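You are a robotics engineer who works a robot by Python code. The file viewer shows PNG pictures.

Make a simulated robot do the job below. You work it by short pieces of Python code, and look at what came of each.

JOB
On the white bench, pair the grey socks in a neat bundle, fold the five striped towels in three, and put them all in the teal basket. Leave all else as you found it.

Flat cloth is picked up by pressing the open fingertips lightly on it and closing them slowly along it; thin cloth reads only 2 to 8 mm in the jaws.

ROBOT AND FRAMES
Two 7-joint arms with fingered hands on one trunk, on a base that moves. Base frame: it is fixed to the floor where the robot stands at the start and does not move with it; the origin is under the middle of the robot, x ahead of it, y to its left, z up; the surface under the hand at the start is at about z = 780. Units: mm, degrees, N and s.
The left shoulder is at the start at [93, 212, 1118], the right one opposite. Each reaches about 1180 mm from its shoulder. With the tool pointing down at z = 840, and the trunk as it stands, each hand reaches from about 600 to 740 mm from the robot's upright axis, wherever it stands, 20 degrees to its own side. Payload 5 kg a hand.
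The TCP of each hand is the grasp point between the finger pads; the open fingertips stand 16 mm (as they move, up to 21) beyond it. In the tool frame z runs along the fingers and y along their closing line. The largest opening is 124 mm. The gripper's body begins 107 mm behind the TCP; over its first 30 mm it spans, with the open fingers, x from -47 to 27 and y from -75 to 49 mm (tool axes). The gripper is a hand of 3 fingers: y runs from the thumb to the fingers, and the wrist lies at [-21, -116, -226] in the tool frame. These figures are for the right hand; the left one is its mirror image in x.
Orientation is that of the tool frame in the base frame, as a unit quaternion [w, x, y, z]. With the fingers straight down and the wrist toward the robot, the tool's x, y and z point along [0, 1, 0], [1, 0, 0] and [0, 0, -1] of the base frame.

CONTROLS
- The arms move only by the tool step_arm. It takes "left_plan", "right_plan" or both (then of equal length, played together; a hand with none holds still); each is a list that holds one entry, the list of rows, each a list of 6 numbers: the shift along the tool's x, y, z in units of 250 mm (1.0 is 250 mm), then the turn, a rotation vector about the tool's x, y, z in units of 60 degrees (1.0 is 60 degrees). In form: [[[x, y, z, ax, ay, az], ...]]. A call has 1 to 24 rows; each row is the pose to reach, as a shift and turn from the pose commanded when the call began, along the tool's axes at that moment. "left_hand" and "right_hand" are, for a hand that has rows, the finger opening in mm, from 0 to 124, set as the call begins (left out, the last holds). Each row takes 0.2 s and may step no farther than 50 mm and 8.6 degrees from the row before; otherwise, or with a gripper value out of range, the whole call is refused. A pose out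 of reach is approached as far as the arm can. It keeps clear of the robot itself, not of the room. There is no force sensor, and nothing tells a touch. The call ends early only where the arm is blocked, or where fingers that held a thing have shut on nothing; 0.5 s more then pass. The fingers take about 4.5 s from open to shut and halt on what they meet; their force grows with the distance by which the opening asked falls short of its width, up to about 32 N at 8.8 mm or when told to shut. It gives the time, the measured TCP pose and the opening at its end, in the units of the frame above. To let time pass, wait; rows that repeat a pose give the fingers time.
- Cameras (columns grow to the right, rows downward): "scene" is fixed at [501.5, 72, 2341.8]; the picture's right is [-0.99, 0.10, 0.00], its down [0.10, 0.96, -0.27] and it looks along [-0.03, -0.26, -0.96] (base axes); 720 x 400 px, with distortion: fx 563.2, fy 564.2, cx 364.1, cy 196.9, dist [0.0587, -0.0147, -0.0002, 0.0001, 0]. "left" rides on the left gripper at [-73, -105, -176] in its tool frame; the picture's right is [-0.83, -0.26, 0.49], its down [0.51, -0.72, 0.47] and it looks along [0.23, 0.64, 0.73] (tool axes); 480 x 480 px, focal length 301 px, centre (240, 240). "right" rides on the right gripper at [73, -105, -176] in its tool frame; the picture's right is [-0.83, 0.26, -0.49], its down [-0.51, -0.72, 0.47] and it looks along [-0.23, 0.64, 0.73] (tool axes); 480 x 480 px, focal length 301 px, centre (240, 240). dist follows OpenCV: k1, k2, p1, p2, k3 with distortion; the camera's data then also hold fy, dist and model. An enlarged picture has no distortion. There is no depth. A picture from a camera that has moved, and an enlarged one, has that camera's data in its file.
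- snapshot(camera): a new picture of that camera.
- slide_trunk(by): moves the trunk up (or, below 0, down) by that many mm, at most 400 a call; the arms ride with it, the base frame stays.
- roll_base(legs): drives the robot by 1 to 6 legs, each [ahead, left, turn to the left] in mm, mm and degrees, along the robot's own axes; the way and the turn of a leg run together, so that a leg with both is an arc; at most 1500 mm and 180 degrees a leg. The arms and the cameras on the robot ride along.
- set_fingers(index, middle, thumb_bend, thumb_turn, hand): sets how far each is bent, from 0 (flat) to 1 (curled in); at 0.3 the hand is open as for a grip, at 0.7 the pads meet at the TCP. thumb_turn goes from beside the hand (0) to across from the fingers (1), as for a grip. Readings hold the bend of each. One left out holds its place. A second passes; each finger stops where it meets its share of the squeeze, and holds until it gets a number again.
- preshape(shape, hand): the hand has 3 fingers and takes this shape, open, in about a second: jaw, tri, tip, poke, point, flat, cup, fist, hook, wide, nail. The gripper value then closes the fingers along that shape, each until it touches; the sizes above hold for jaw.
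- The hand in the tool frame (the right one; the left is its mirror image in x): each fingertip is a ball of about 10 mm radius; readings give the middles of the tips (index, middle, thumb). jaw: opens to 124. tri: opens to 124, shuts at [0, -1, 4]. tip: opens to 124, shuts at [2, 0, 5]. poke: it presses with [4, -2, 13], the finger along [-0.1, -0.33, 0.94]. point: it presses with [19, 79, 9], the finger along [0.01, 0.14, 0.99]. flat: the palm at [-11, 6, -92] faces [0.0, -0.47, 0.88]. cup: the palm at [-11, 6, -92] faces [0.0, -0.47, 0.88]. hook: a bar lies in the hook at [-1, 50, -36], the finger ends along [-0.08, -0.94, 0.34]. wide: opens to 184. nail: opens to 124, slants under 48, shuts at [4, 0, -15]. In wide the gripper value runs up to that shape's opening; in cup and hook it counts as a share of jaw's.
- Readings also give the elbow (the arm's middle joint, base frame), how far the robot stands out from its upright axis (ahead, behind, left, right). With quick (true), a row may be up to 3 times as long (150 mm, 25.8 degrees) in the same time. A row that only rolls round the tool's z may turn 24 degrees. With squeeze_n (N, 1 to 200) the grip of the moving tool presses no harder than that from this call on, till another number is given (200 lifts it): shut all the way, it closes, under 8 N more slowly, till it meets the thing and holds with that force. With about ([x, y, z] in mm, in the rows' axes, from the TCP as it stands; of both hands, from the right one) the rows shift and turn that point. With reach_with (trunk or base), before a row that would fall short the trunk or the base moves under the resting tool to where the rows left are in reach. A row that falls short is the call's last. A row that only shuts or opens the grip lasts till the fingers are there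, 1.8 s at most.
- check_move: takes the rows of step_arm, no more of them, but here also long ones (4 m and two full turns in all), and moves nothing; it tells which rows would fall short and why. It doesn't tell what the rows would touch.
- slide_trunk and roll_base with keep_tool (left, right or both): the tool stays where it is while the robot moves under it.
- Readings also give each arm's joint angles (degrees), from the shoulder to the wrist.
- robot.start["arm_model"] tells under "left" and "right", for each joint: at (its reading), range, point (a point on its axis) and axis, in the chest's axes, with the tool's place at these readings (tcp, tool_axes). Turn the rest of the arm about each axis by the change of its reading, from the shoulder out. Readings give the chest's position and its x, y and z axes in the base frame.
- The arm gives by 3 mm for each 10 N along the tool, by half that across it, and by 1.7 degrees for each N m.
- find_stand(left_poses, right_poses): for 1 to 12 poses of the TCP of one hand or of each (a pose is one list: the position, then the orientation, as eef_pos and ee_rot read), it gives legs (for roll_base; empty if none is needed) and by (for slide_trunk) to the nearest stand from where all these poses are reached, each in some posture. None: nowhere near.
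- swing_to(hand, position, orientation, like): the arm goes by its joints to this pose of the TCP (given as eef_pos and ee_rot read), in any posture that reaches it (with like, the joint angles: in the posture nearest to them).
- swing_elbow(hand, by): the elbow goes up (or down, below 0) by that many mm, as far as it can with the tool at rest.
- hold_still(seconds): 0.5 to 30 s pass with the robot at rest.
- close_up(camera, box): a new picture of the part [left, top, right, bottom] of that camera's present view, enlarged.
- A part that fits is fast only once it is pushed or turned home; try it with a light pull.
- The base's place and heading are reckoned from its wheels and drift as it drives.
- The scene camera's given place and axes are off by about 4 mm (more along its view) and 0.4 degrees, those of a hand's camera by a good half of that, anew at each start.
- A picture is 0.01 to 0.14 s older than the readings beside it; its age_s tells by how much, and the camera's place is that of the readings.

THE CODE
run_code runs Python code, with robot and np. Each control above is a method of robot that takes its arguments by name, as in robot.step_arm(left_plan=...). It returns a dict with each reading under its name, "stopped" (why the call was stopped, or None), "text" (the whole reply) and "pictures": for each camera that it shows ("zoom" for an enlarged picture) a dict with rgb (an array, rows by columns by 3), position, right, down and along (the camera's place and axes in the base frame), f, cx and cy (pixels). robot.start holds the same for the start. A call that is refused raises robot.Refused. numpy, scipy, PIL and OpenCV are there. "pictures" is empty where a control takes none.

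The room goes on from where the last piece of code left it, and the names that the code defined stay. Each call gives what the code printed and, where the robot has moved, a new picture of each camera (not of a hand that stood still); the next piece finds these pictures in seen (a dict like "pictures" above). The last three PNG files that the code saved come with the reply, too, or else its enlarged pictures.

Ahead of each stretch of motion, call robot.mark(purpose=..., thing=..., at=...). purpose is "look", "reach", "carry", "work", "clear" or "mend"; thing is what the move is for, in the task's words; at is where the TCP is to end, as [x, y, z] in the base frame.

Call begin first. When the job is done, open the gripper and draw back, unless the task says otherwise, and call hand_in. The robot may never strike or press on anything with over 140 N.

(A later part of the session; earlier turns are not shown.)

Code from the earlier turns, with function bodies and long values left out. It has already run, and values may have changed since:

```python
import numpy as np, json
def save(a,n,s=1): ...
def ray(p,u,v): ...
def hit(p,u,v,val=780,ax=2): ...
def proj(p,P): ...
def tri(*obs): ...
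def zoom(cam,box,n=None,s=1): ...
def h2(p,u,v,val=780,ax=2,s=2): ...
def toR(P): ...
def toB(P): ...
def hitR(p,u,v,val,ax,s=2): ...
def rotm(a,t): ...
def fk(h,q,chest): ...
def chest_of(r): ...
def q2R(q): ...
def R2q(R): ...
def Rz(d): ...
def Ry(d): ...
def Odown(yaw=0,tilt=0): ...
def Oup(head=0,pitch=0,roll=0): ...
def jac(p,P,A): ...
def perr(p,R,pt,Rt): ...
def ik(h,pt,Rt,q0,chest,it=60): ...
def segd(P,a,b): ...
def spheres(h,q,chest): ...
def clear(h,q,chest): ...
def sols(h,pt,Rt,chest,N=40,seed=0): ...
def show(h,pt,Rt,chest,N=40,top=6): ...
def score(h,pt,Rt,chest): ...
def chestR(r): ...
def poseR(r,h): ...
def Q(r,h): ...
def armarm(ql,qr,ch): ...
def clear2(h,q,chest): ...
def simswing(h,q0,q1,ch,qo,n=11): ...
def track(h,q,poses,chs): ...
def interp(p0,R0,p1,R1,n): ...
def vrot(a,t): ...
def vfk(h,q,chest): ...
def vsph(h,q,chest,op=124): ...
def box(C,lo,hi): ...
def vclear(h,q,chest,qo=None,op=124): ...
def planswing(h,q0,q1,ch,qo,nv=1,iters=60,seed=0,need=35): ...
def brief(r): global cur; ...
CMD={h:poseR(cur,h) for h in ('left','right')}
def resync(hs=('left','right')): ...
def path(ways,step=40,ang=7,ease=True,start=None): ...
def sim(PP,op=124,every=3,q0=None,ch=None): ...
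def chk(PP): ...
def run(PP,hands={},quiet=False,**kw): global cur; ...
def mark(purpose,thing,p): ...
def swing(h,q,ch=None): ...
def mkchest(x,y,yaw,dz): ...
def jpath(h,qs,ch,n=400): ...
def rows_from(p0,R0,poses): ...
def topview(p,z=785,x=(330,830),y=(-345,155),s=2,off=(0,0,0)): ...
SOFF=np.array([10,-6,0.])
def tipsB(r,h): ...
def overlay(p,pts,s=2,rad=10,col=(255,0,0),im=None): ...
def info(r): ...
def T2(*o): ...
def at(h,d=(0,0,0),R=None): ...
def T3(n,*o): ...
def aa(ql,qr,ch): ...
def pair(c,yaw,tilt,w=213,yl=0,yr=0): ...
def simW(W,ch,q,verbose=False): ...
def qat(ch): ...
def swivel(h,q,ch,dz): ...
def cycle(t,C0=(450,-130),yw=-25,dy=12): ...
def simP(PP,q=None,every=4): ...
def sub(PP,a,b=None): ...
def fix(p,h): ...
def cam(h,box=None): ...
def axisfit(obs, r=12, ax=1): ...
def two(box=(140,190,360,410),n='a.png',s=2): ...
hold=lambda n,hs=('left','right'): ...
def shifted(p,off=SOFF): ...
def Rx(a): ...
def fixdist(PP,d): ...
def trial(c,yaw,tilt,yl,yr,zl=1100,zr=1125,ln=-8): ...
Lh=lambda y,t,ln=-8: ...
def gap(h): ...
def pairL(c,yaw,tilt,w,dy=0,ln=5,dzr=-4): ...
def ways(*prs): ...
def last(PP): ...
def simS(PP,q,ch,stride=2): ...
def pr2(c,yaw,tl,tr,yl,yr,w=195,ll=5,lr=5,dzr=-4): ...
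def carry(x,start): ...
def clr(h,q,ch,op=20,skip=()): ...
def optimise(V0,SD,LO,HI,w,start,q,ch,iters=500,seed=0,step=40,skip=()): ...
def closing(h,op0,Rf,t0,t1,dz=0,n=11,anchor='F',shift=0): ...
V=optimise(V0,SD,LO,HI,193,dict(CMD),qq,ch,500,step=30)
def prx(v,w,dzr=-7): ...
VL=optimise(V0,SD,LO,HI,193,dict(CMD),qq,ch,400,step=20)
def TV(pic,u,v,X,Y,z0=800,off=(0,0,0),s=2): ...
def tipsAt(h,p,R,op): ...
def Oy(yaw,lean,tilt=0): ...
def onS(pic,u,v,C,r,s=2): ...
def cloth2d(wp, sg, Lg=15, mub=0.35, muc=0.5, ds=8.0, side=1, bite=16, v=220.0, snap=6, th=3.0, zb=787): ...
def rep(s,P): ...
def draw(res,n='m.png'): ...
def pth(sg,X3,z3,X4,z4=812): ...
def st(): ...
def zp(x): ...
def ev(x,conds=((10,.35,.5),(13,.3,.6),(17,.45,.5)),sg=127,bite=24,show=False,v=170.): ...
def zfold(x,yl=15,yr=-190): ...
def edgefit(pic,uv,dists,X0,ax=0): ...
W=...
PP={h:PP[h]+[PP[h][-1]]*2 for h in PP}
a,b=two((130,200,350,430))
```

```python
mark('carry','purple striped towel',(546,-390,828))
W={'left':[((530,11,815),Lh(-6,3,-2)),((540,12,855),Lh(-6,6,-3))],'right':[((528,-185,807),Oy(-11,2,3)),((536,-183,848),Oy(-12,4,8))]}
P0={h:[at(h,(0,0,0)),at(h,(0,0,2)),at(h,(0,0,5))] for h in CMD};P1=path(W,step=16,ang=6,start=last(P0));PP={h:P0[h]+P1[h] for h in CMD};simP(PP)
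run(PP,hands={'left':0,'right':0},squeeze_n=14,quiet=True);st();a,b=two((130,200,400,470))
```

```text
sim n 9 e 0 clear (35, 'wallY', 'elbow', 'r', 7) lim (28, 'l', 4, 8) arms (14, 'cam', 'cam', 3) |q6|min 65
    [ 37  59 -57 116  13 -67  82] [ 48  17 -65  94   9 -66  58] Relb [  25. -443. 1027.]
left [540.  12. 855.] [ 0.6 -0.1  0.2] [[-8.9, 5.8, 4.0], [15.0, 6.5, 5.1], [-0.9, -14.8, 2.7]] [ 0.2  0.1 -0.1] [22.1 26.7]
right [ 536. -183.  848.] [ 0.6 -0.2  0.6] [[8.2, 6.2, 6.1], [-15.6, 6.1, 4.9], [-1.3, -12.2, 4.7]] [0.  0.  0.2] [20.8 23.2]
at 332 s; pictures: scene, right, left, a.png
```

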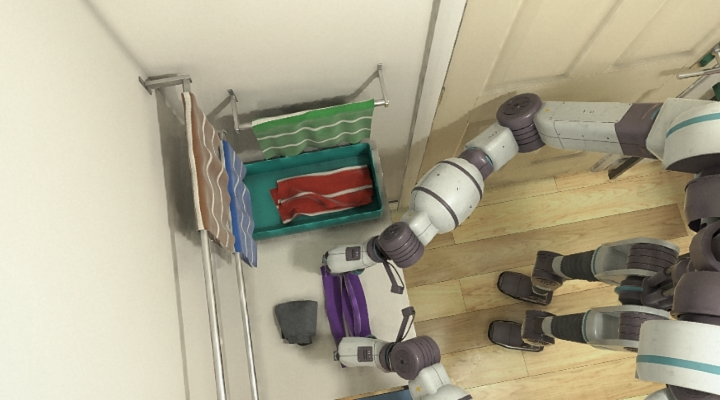

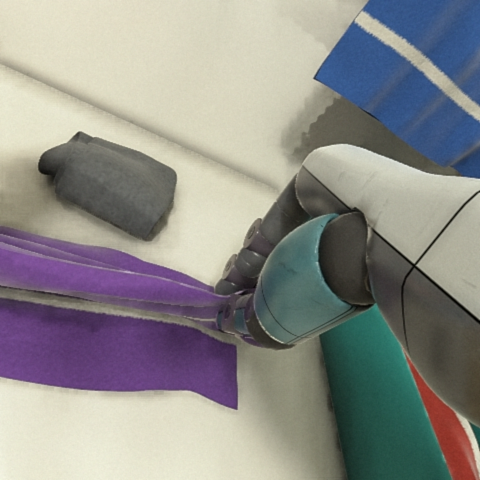

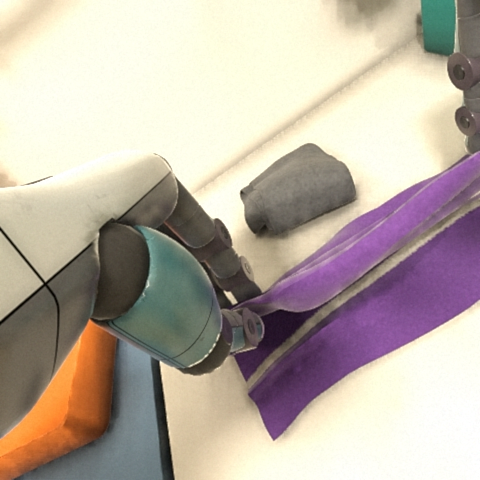

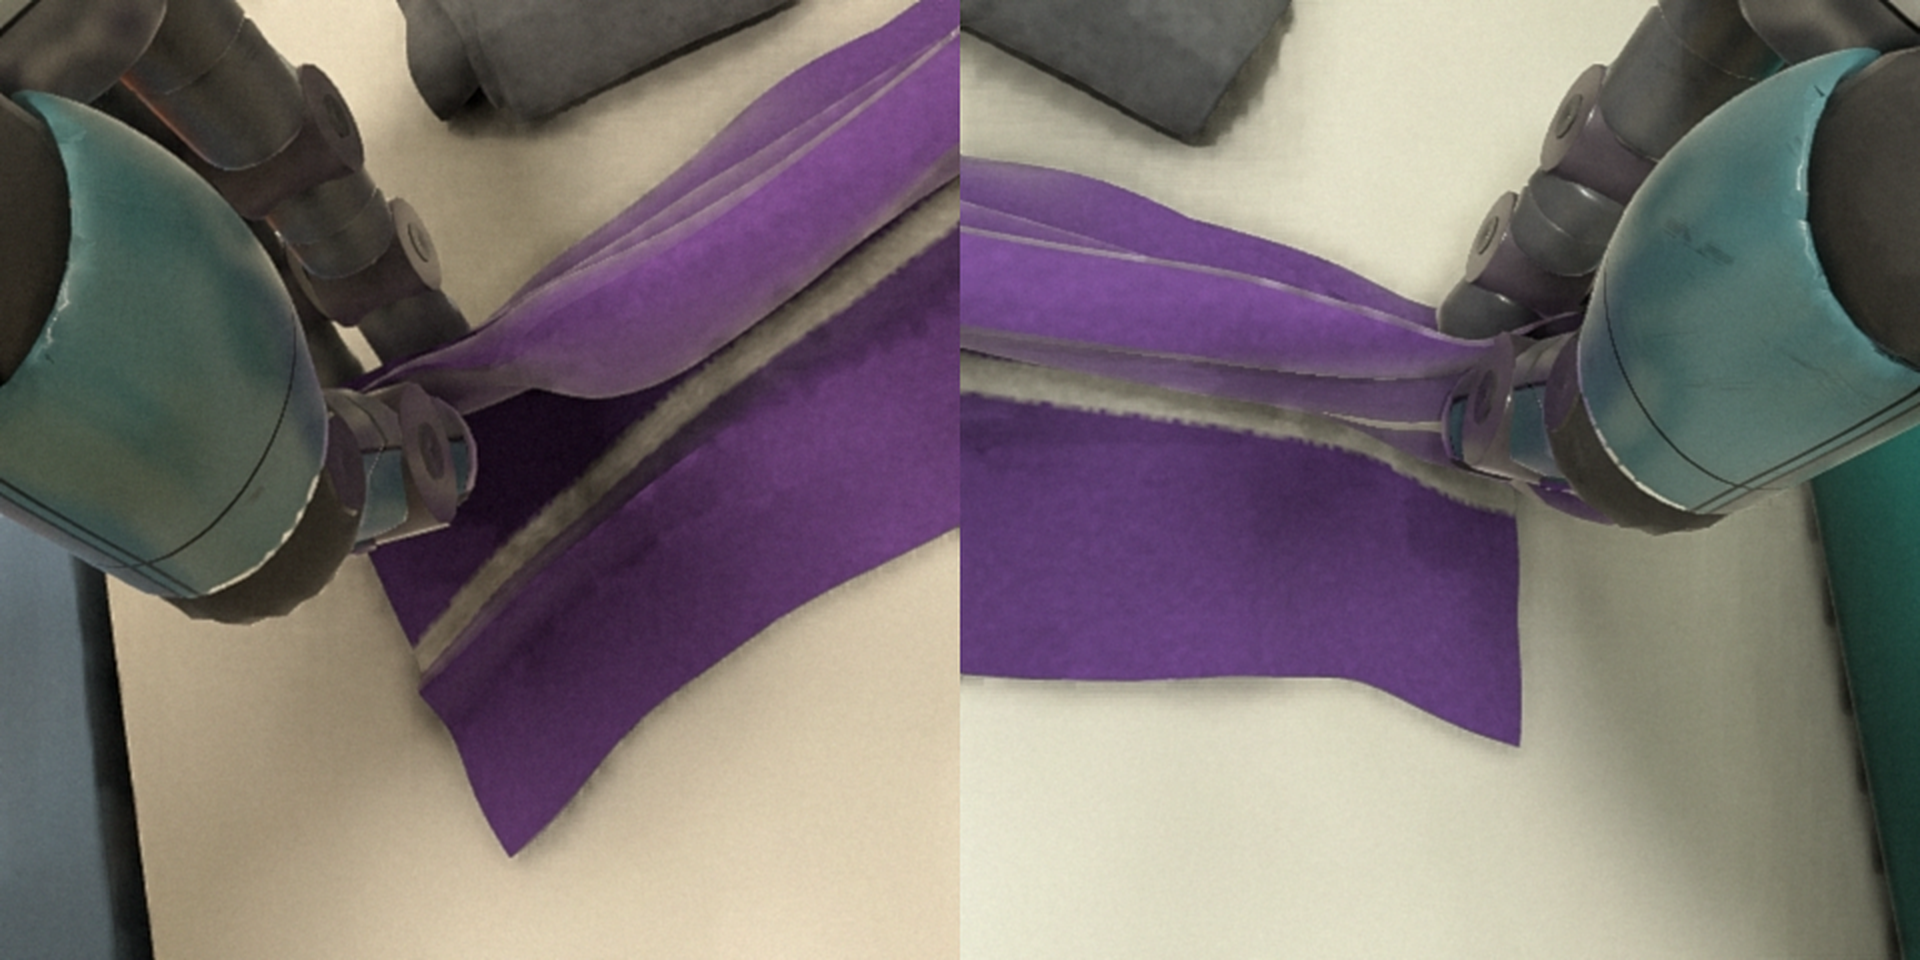

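```python
a=cam('left');b=cam('right')
save(np.hstack([topview(a,789,x=(430,630),y=(-120,80),s=4),topview(b,781,x=(430,630),y=(-260,-60),s=4)]),'t.png')
zs=zoom('scene',[300,250,400,380]);save(topview(zs,792,x=(430,660),y=(-260,100),s=4,off=SOFF),'s.png')
```

```text
at 332 s; pictures: t.png, s.png
```

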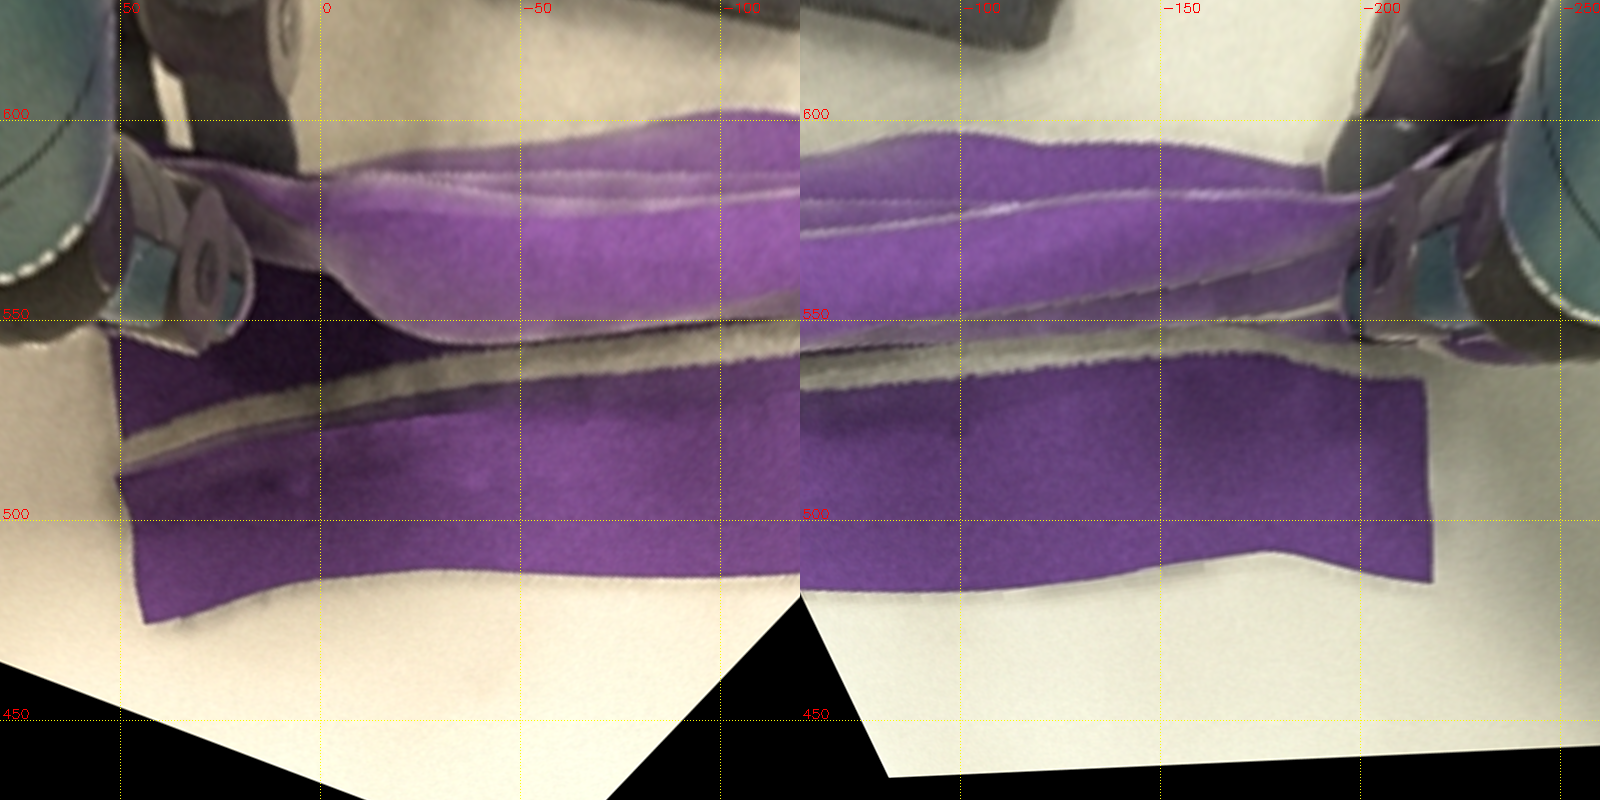

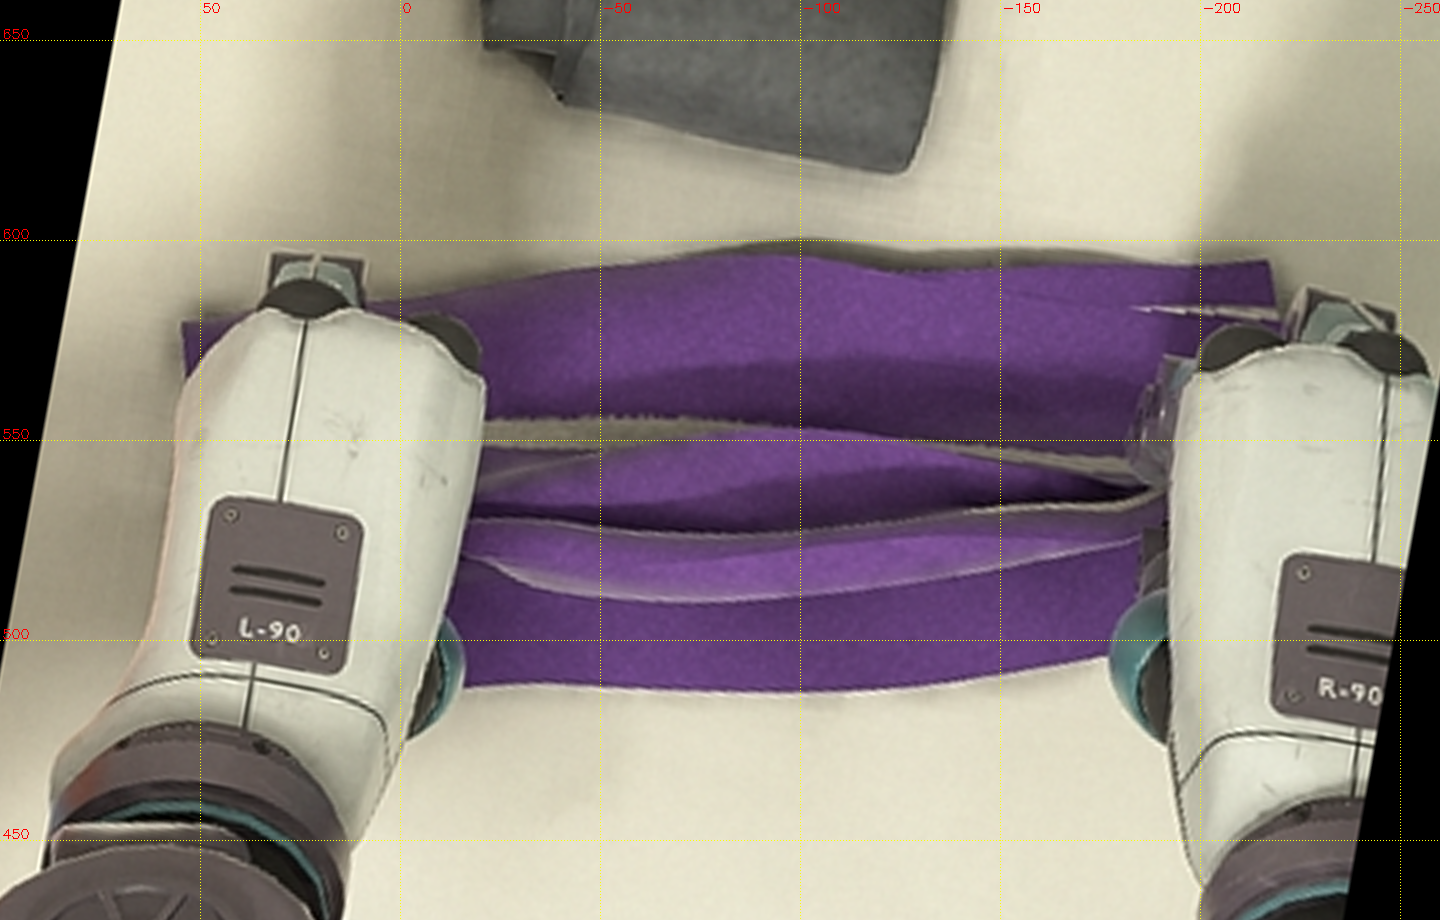

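```python
mark('mend','purple striped towel',(565,-85,822))
W={'left':[((528,12,822),Lh(-6,3,-2)),((522,12,808),Lh(-6,2,-2))],'right':[((528,-184,815),Oy(-12,3,4)),((524,-184,801),Oy(-12,3,2))]}
PP=path(W,step=16,ang=6);q=simP(PP);run(PP,quiet=True)
W={'left':[((512,12,811),Lh(-6,2,-2)),((506,12,826),Lh(-6,1,-2)),((520,12,846),Lh(-5,0,-3)),((552,12,842),Lh(-4,-2,-3)),((564,12,822),Lh(-3,-3.5,-3))],
   'right':[((514,-184,804),Oy(-12,3,2)),((508,-184,819),Oy(-12,3,1)),((524,-184,839),Oy(-12,3,0)),((558,-183,835),Oy(-12,3,-2)),((571,-182,815),Oy(-11,3,-3.5))]}
PP=path(W,step=12,ang=6);PP={h:[CMD[h]]+PP[h] for h in PP};simP(PP);run(PP,hands={'left':46,'right':46})
a=cam('left');b=cam('right')
ims=[overlay(p,toB(tipsAt(h,CMD[h][0]-[0,0,20],CMD[h][1],46))) for h,p in(('left',a),('right',b))];save(np.hstack(ims),'a.png')
save(np.hstack([topview(a,795,x=(440,640),y=(-100,100),s=4),topview(b,787,x=(440,640),y=(-280,-80),s=4)]),'t.png')
zs=zoom('scene',[300,250,400,380]);save(topview(zs,792,x=(430,660),y=(-260,100),s=4,off=SOFF),'s.png')
```

```text
sim n 6 e 0 clear (37, 'wallY', 'elbow', 'r', 0) lim (29, 'l', 4, 0) arms (15, 'cam', 'cam', 0) |q6|min 66
    [ 36  57 -60 113  14 -66  81] [ 47  16 -66  89  13 -66  55] Relb [  26. -433. 1021.]
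sim n 13 e 0 clear (33, 'wallY', 'elbow', 'r', 4) lim (28, 'l', 4, 3) arms (17, 'cam', 'cam', 0) |q6|min 66
    [ 40  56 -57 107  25 -67  76] [ 53  11 -65  79  22 -67  48] Relb [  78. -412. 1049.]
t 337.7 stopped: None | base [-129.4, -28.4, -20.1] trunk [-559.0, 5.0]
  left pR [564.9  11.7 822.3] z [-0.06, -0.05, -1.0] y [1.0, -0.05, -0.06] open 44.9 q [ 41  56 -58 107  25 -67  76] elb [ 280.  443. 1141.]
  right pR [ 571.4 -182.7  815.5] z [-0.05, 0.06, -1.0] y [0.98, -0.19, -0.06] open 45.8 q [ 53  11 -64  79  22 -68  48] elb [  78. -410. 1048.]
at 338 s; pictures: scene, right, left, a.png, t.png, s.png
```

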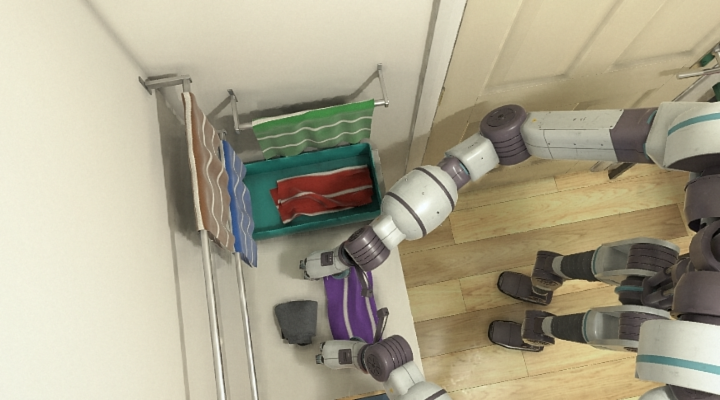

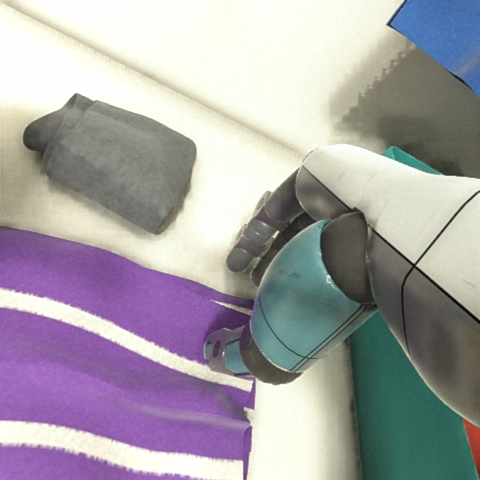

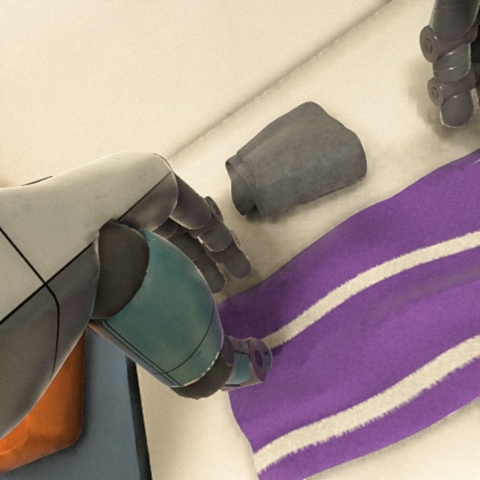

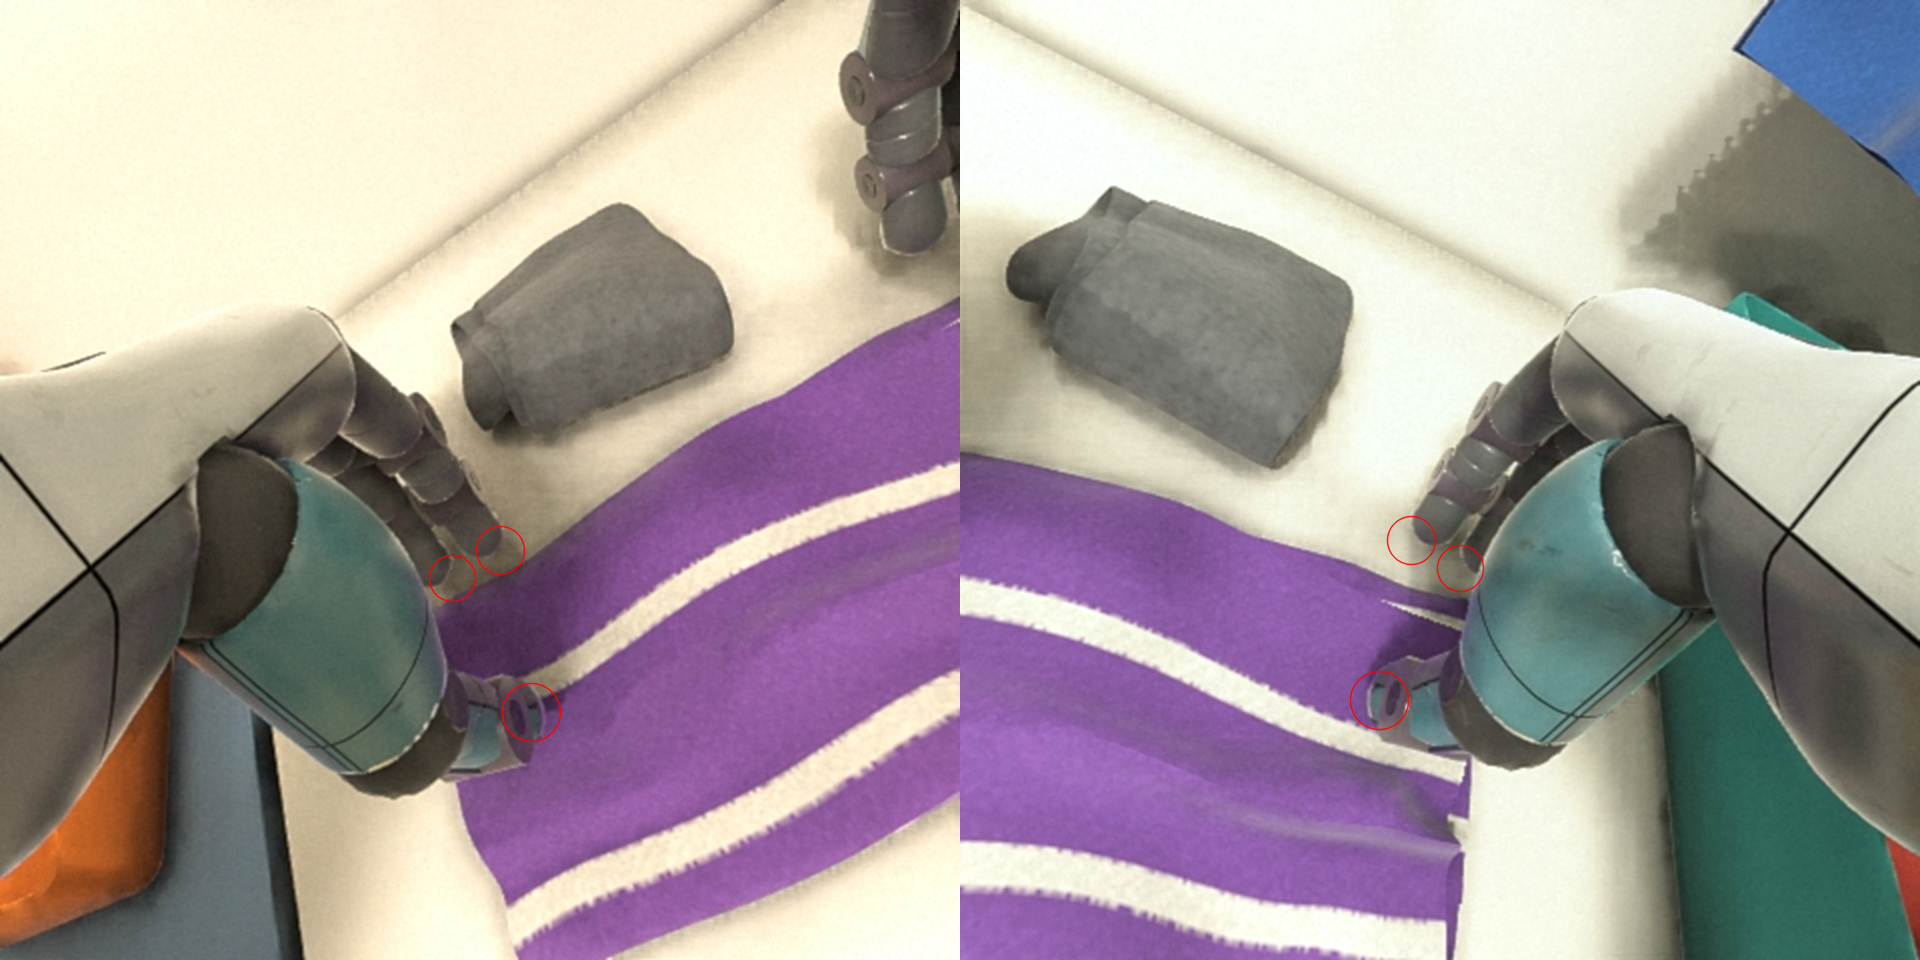

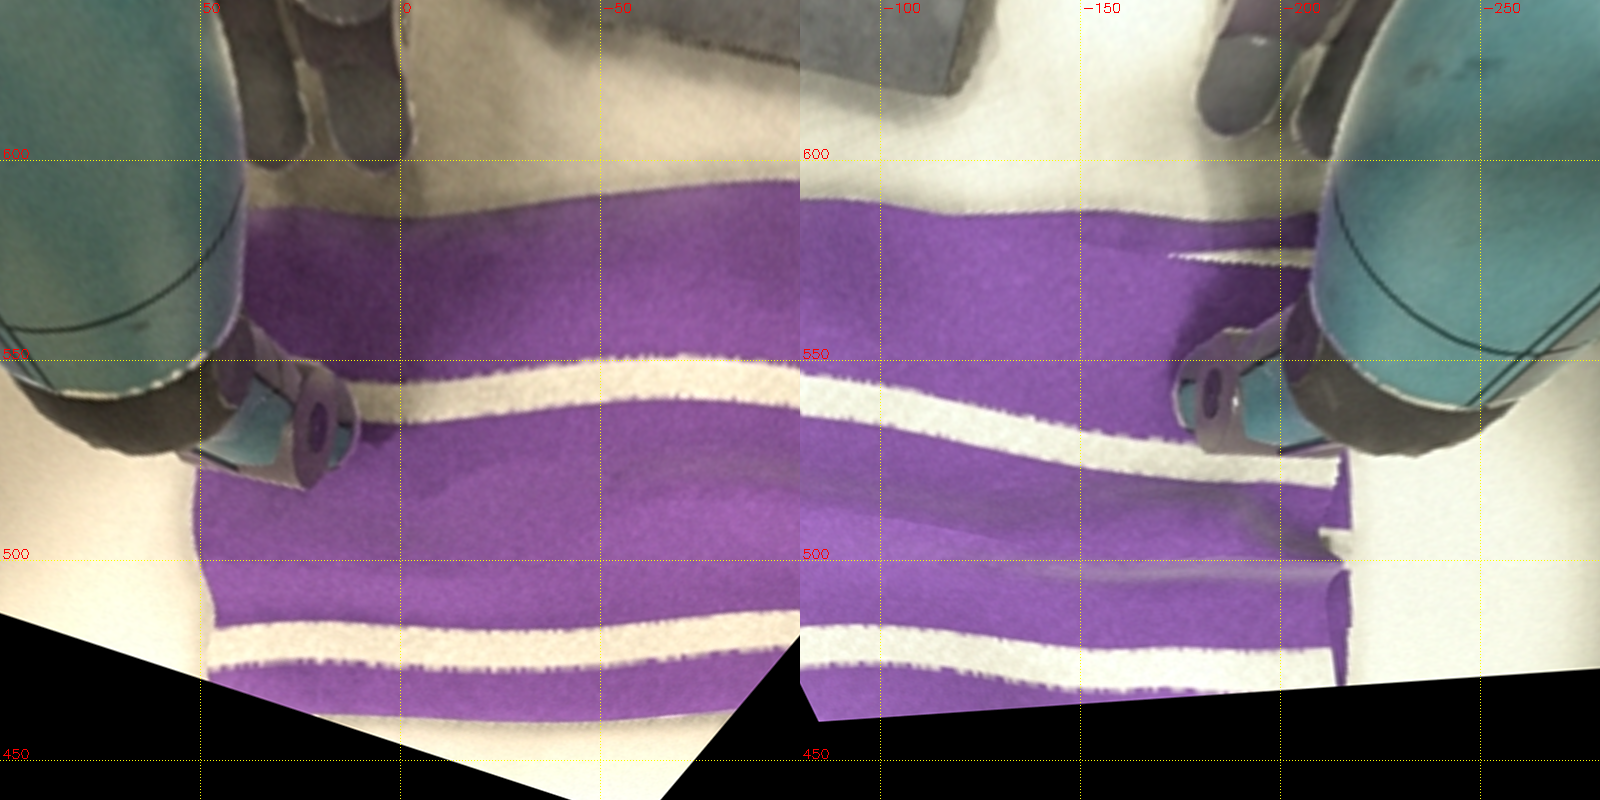

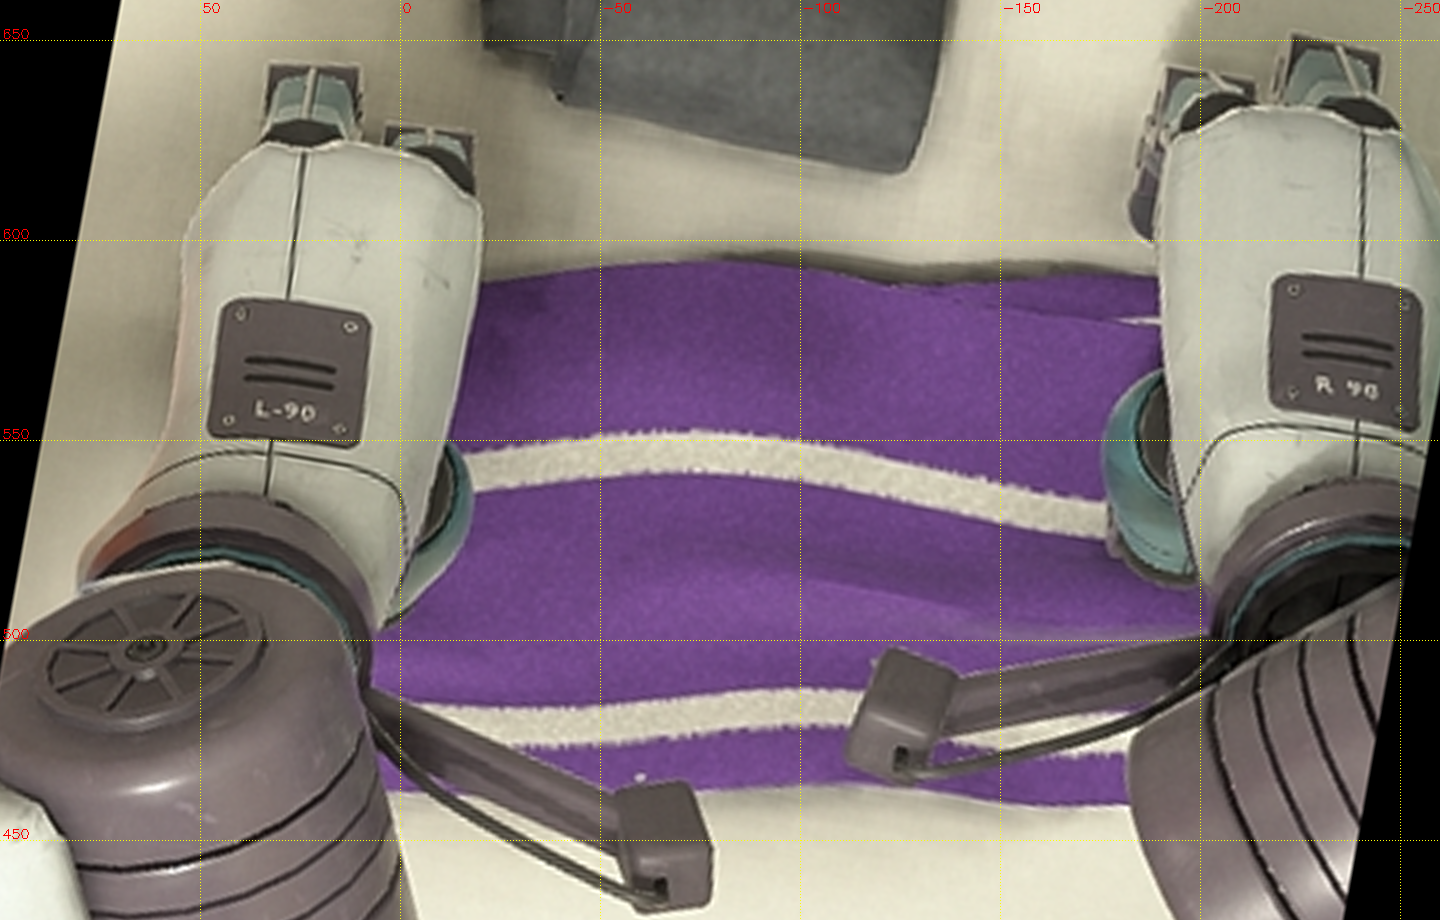

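```python
mark('reach','purple striped towel',(568,-85,797))
W={'left':[((568,12,808),Lh(-3,-2.5,-2)),((568,12,800.5),Lh(-3,-2.5,-2))],'right':[((569,-182,800),Oy(-10,2,-2.5)),((569,-182,792.5),Oy(-10,2,-2.5))]}
PP=path(W,step=9);simP(PP);run(PP,quiet=True);st();a,b=two((150,210,330,420))
```

```text
sim n 5 e 0 clear (41, 'bench', 'kn', 'r', 4) lim (34, 'r', 2, 0) arms (10, 'cam', 'cam', 2) |q6|min 65
    [ 40  55 -59 105  22 -66  77] [ 52  11 -65  78  20 -65  48] Relb [  73. -407. 1041.]
left [568.   12.  800.5] [ 0.6 -0.4  1.7] [[-9.0, 33.2, 5.1], [15.3, 33.3, 4.7], [-0.3, -34.1, 3.8]] [ 0.2 -0.3  0. ] [67.9 69.2]
right [ 569.  -182.   792.5] [ 0.7 -0.4  1.1] [[9.0, 32.6, 5.6], [-15.7, 33.4, 4.8], [0.3, -34.0, 4.6]] [-0.1  0.1  0.1] [67.2 69.3]
at 339 s; pictures: scene, right, left, a.png
```

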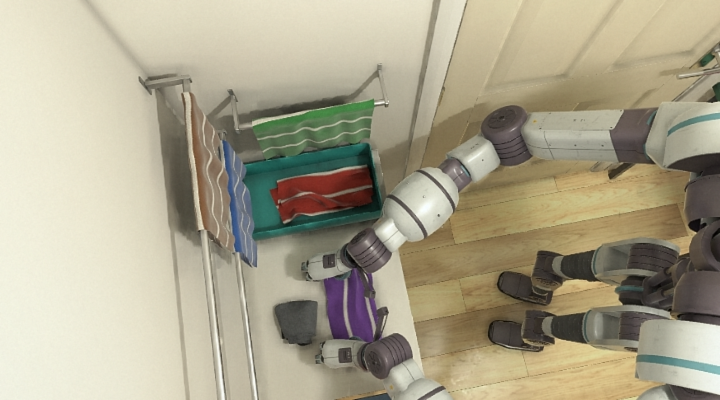

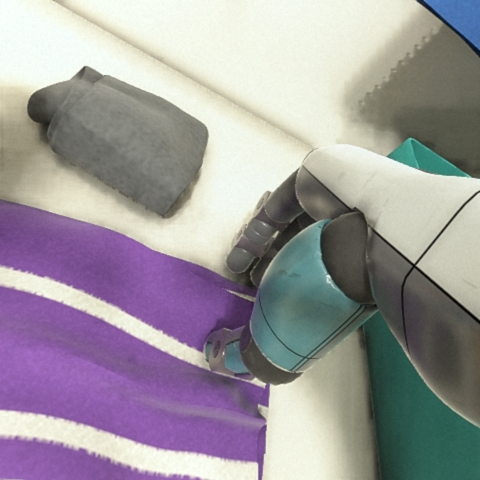

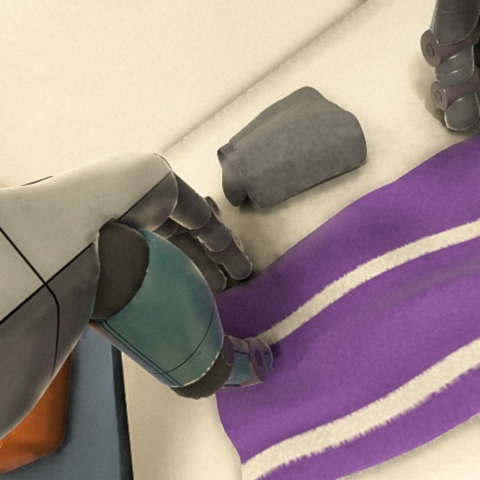

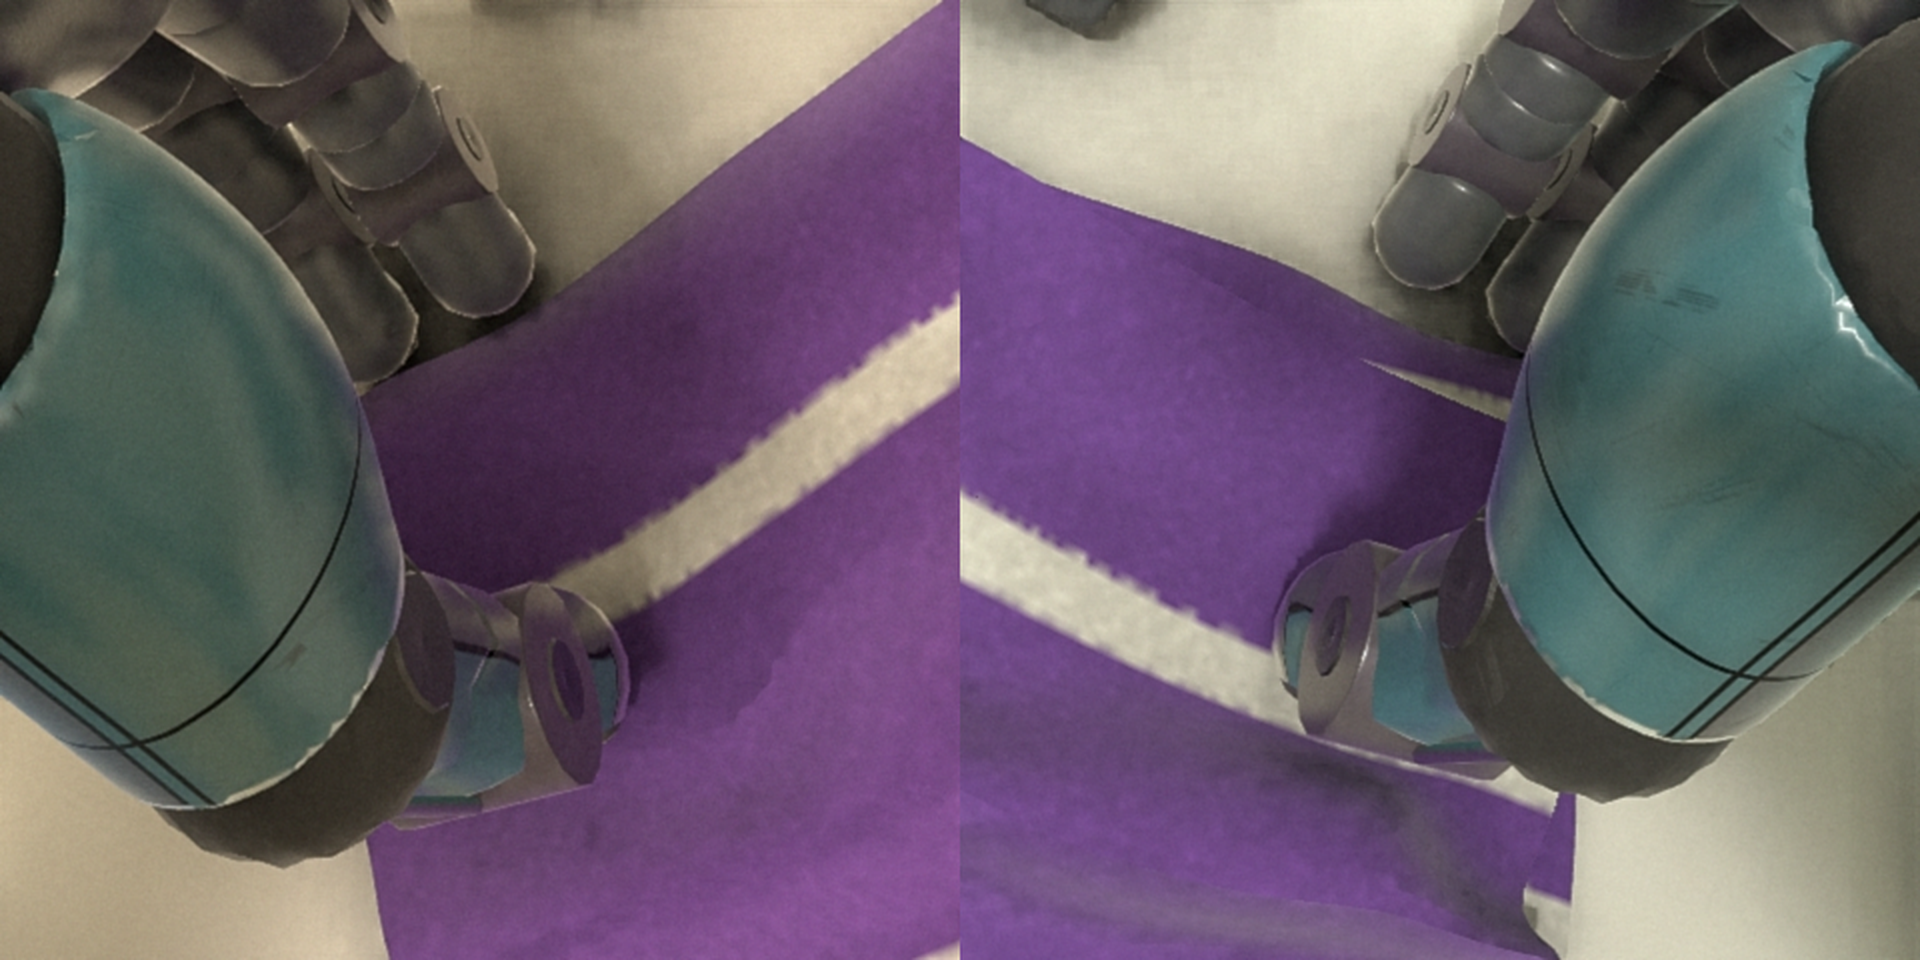

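```python
P0={'left':[((568,12,800.3),Lh(-3,-1,-2))],'right':[((569,-182,791.7),Oy(-10,2,-1))]}
run(P0,quiet=True);st()
PP={'left':closing('left',46,lambda t:Lh(-3,t,-2),-1,-2.5,n=10,anchor='T'),'right':closing('right',46,lambda t:Oy(-10,2,t),-1,-2.5,n=10,anchor='T')}
PP={h:PP[h]+[PP[h][-1]]*2 for h in PP}
run(PP,hands={'left':0,'right':0},squeeze_n=6,quiet=True);st();a,b=two((130,200,350,430))
```

```text
left [568.   12.  800.3] [-0.4 -0.1  1.3] [[-9.0, 33.2, 5.1], [15.3, 33.3, 4.7], [-0.3, -34.1, 3.8]] [ 0.1  0.  -0.2] [67.9 69.2]
right [ 569.  -182.   791.7] [-0.9  0.4  2. ] [[9.0, 32.6, 5.6], [-15.7, 33.4, 4.8], [-0.2, -32.3, 4.3]] [-0.   0.1  0.2] [65.6 67.5]
left [548.1  13.  800.3] [ 0.3 -0.9  2.4] [[-8.6, 5.7, 6.1], [16.0, 5.7, 5.2], [0.0, -12.8, 4.8]] [-0.3 -0.3  0. ] [20.4 24.5]
right [ 549.4 -178.5  791.7] [0.7 0.1 3.6] [[8.4, 5.7, 5.1], [-15.6, 7.1, 4.3], [-0.2, -14.9, 3.6]] [ 0.1 -0.1  0.1] [22.4 26.9]
at 344 s; pictures: scene, right, left, a.png
```

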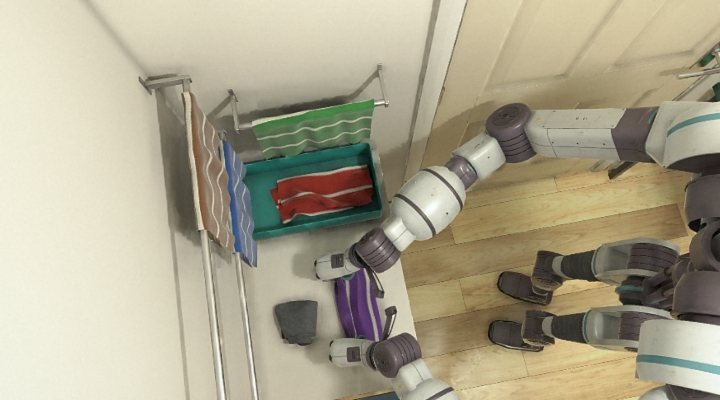

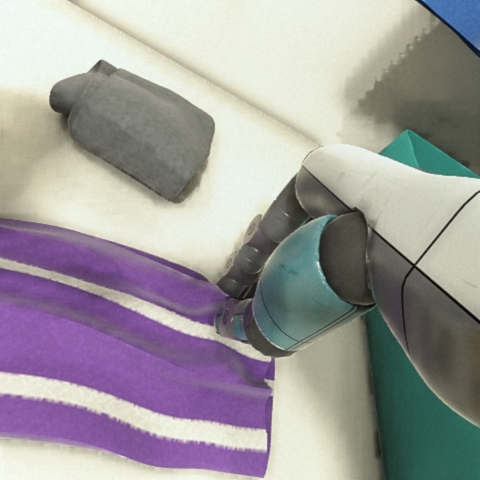

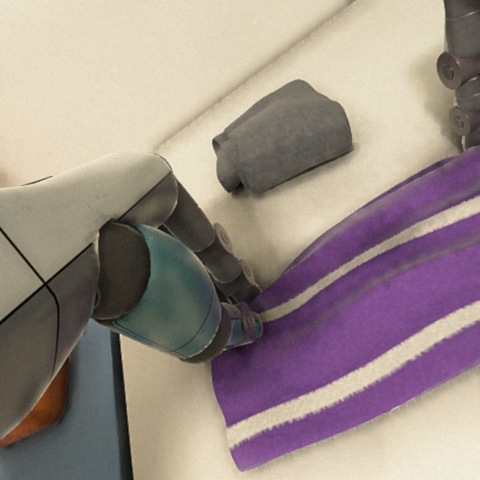

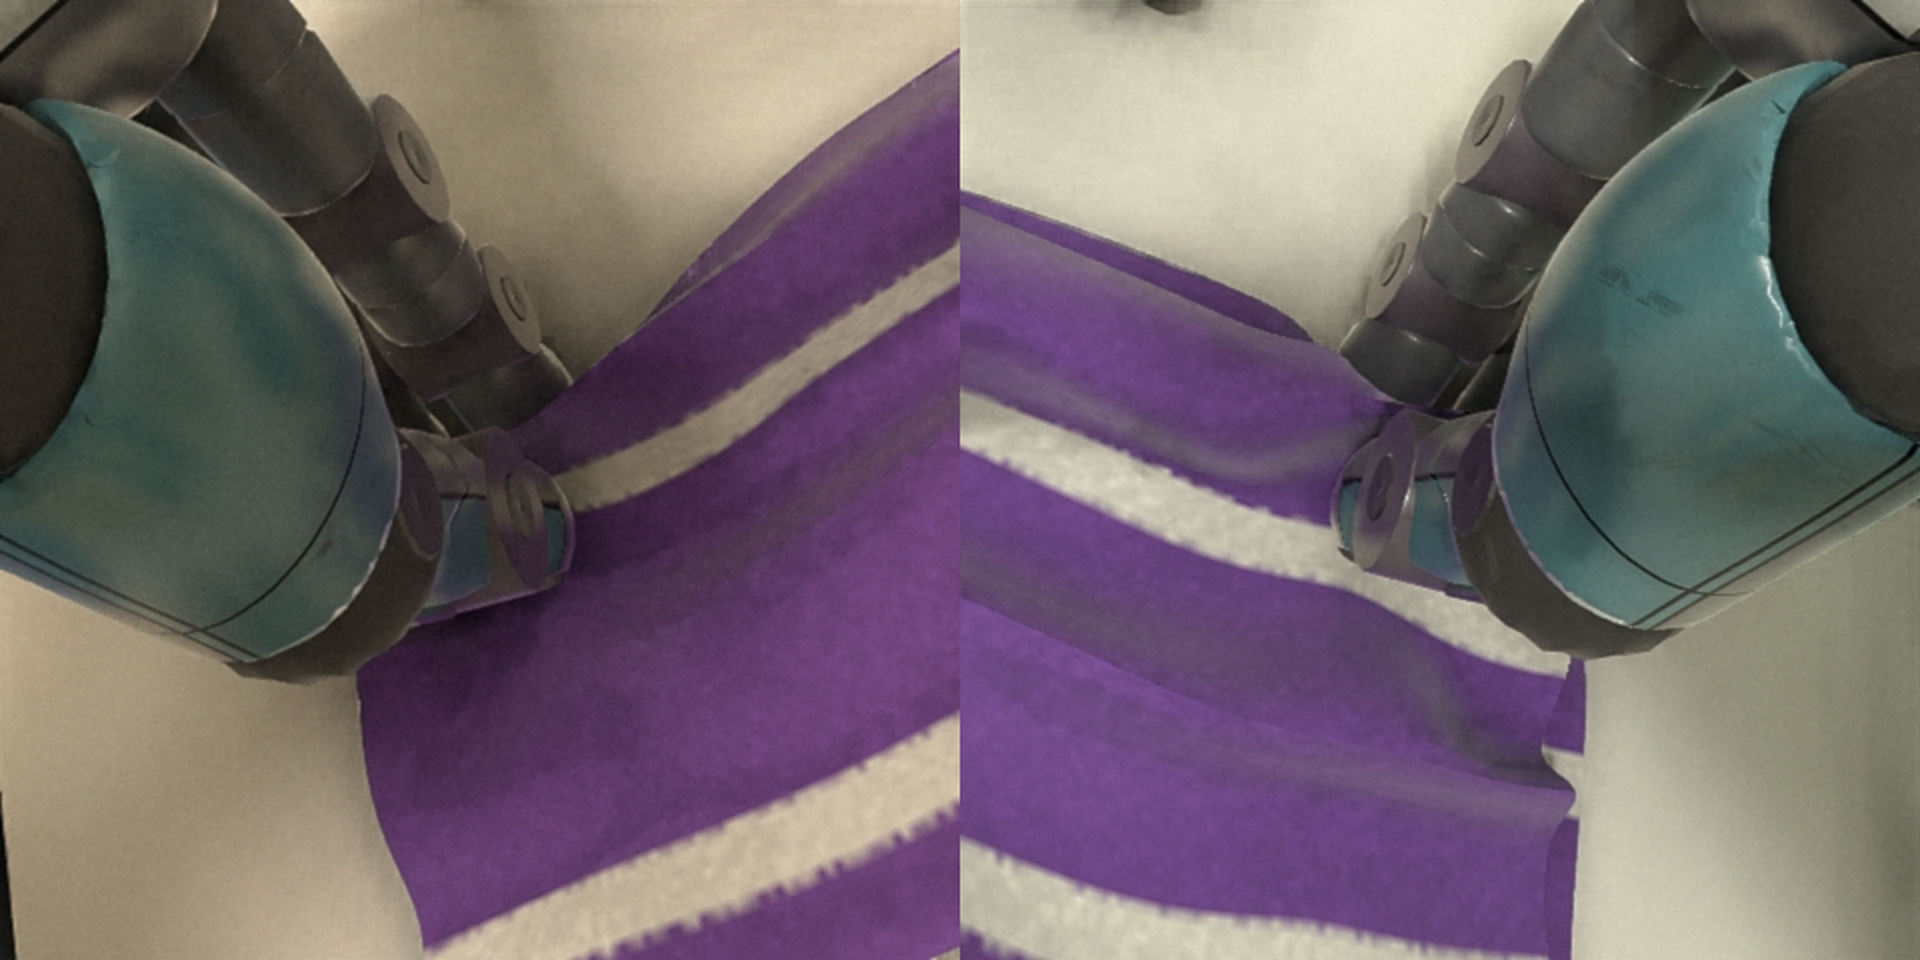

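```python
mark('carry','purple striped towel',(546,-390,828))
W={'left':[((546,13,818),Lh(-4,0,-2)),((535,14,860),Lh(-6,5,-3)),((535,16,900),Lh(-7,9,-3))],'right':[((547,-179,811),Oy(-11,3,0)),((535,-178,853),Oy(-13,5,7)),((533,-176,893),Oy(-14,6,13))]}
P0={h:[at(h,(0,0,1)),at(h,(0,0,3.5)),at(h,(0,0,7))] for h in CMD};P1=path(W,step=20,ang=6,start=last(P0));PP={h:P0[h]+P1[h] for h in CMD};simP(PP)
run(PP,hands={'left':0,'right':0},squeeze_n=14,quiet=True);st();a,b=two((130,200,400,470))
zs=zoom('scene',[300,250,400,380],'s.png',2)
```

```text
sim n 10 e 0 clear (33, 'wallY', 'elbow', 'r', 9) lim (23, 'l', 4, 9) arms (8, 'cam', 'cam', 0) |q6|min 66
    [ 37  62 -56 121  12 -69  82] [ 47  18 -64 100   4 -69  61] Relb [  17. -445. 1023.]
left [535.  16. 900.] [0.4 0.2 0.7] [[-8.6, 5.4, 6.8], [16.3, 3.1, 3.4], [0.3, -11.6, 3.3]] [-0.2 -0.1  0.1] [19.5 21.7]
right [ 533. -176.  893.] [0.4 0.  1. ] [[8.2, 5.4, 5.9], [-15.5, 2.9, 4.4], [0.1, -12.7, 4.5]] [-0.3  0.2  0.1] [19.9 22.1]
at 348 s; pictures: scene, right, left, a.png, s.png
```

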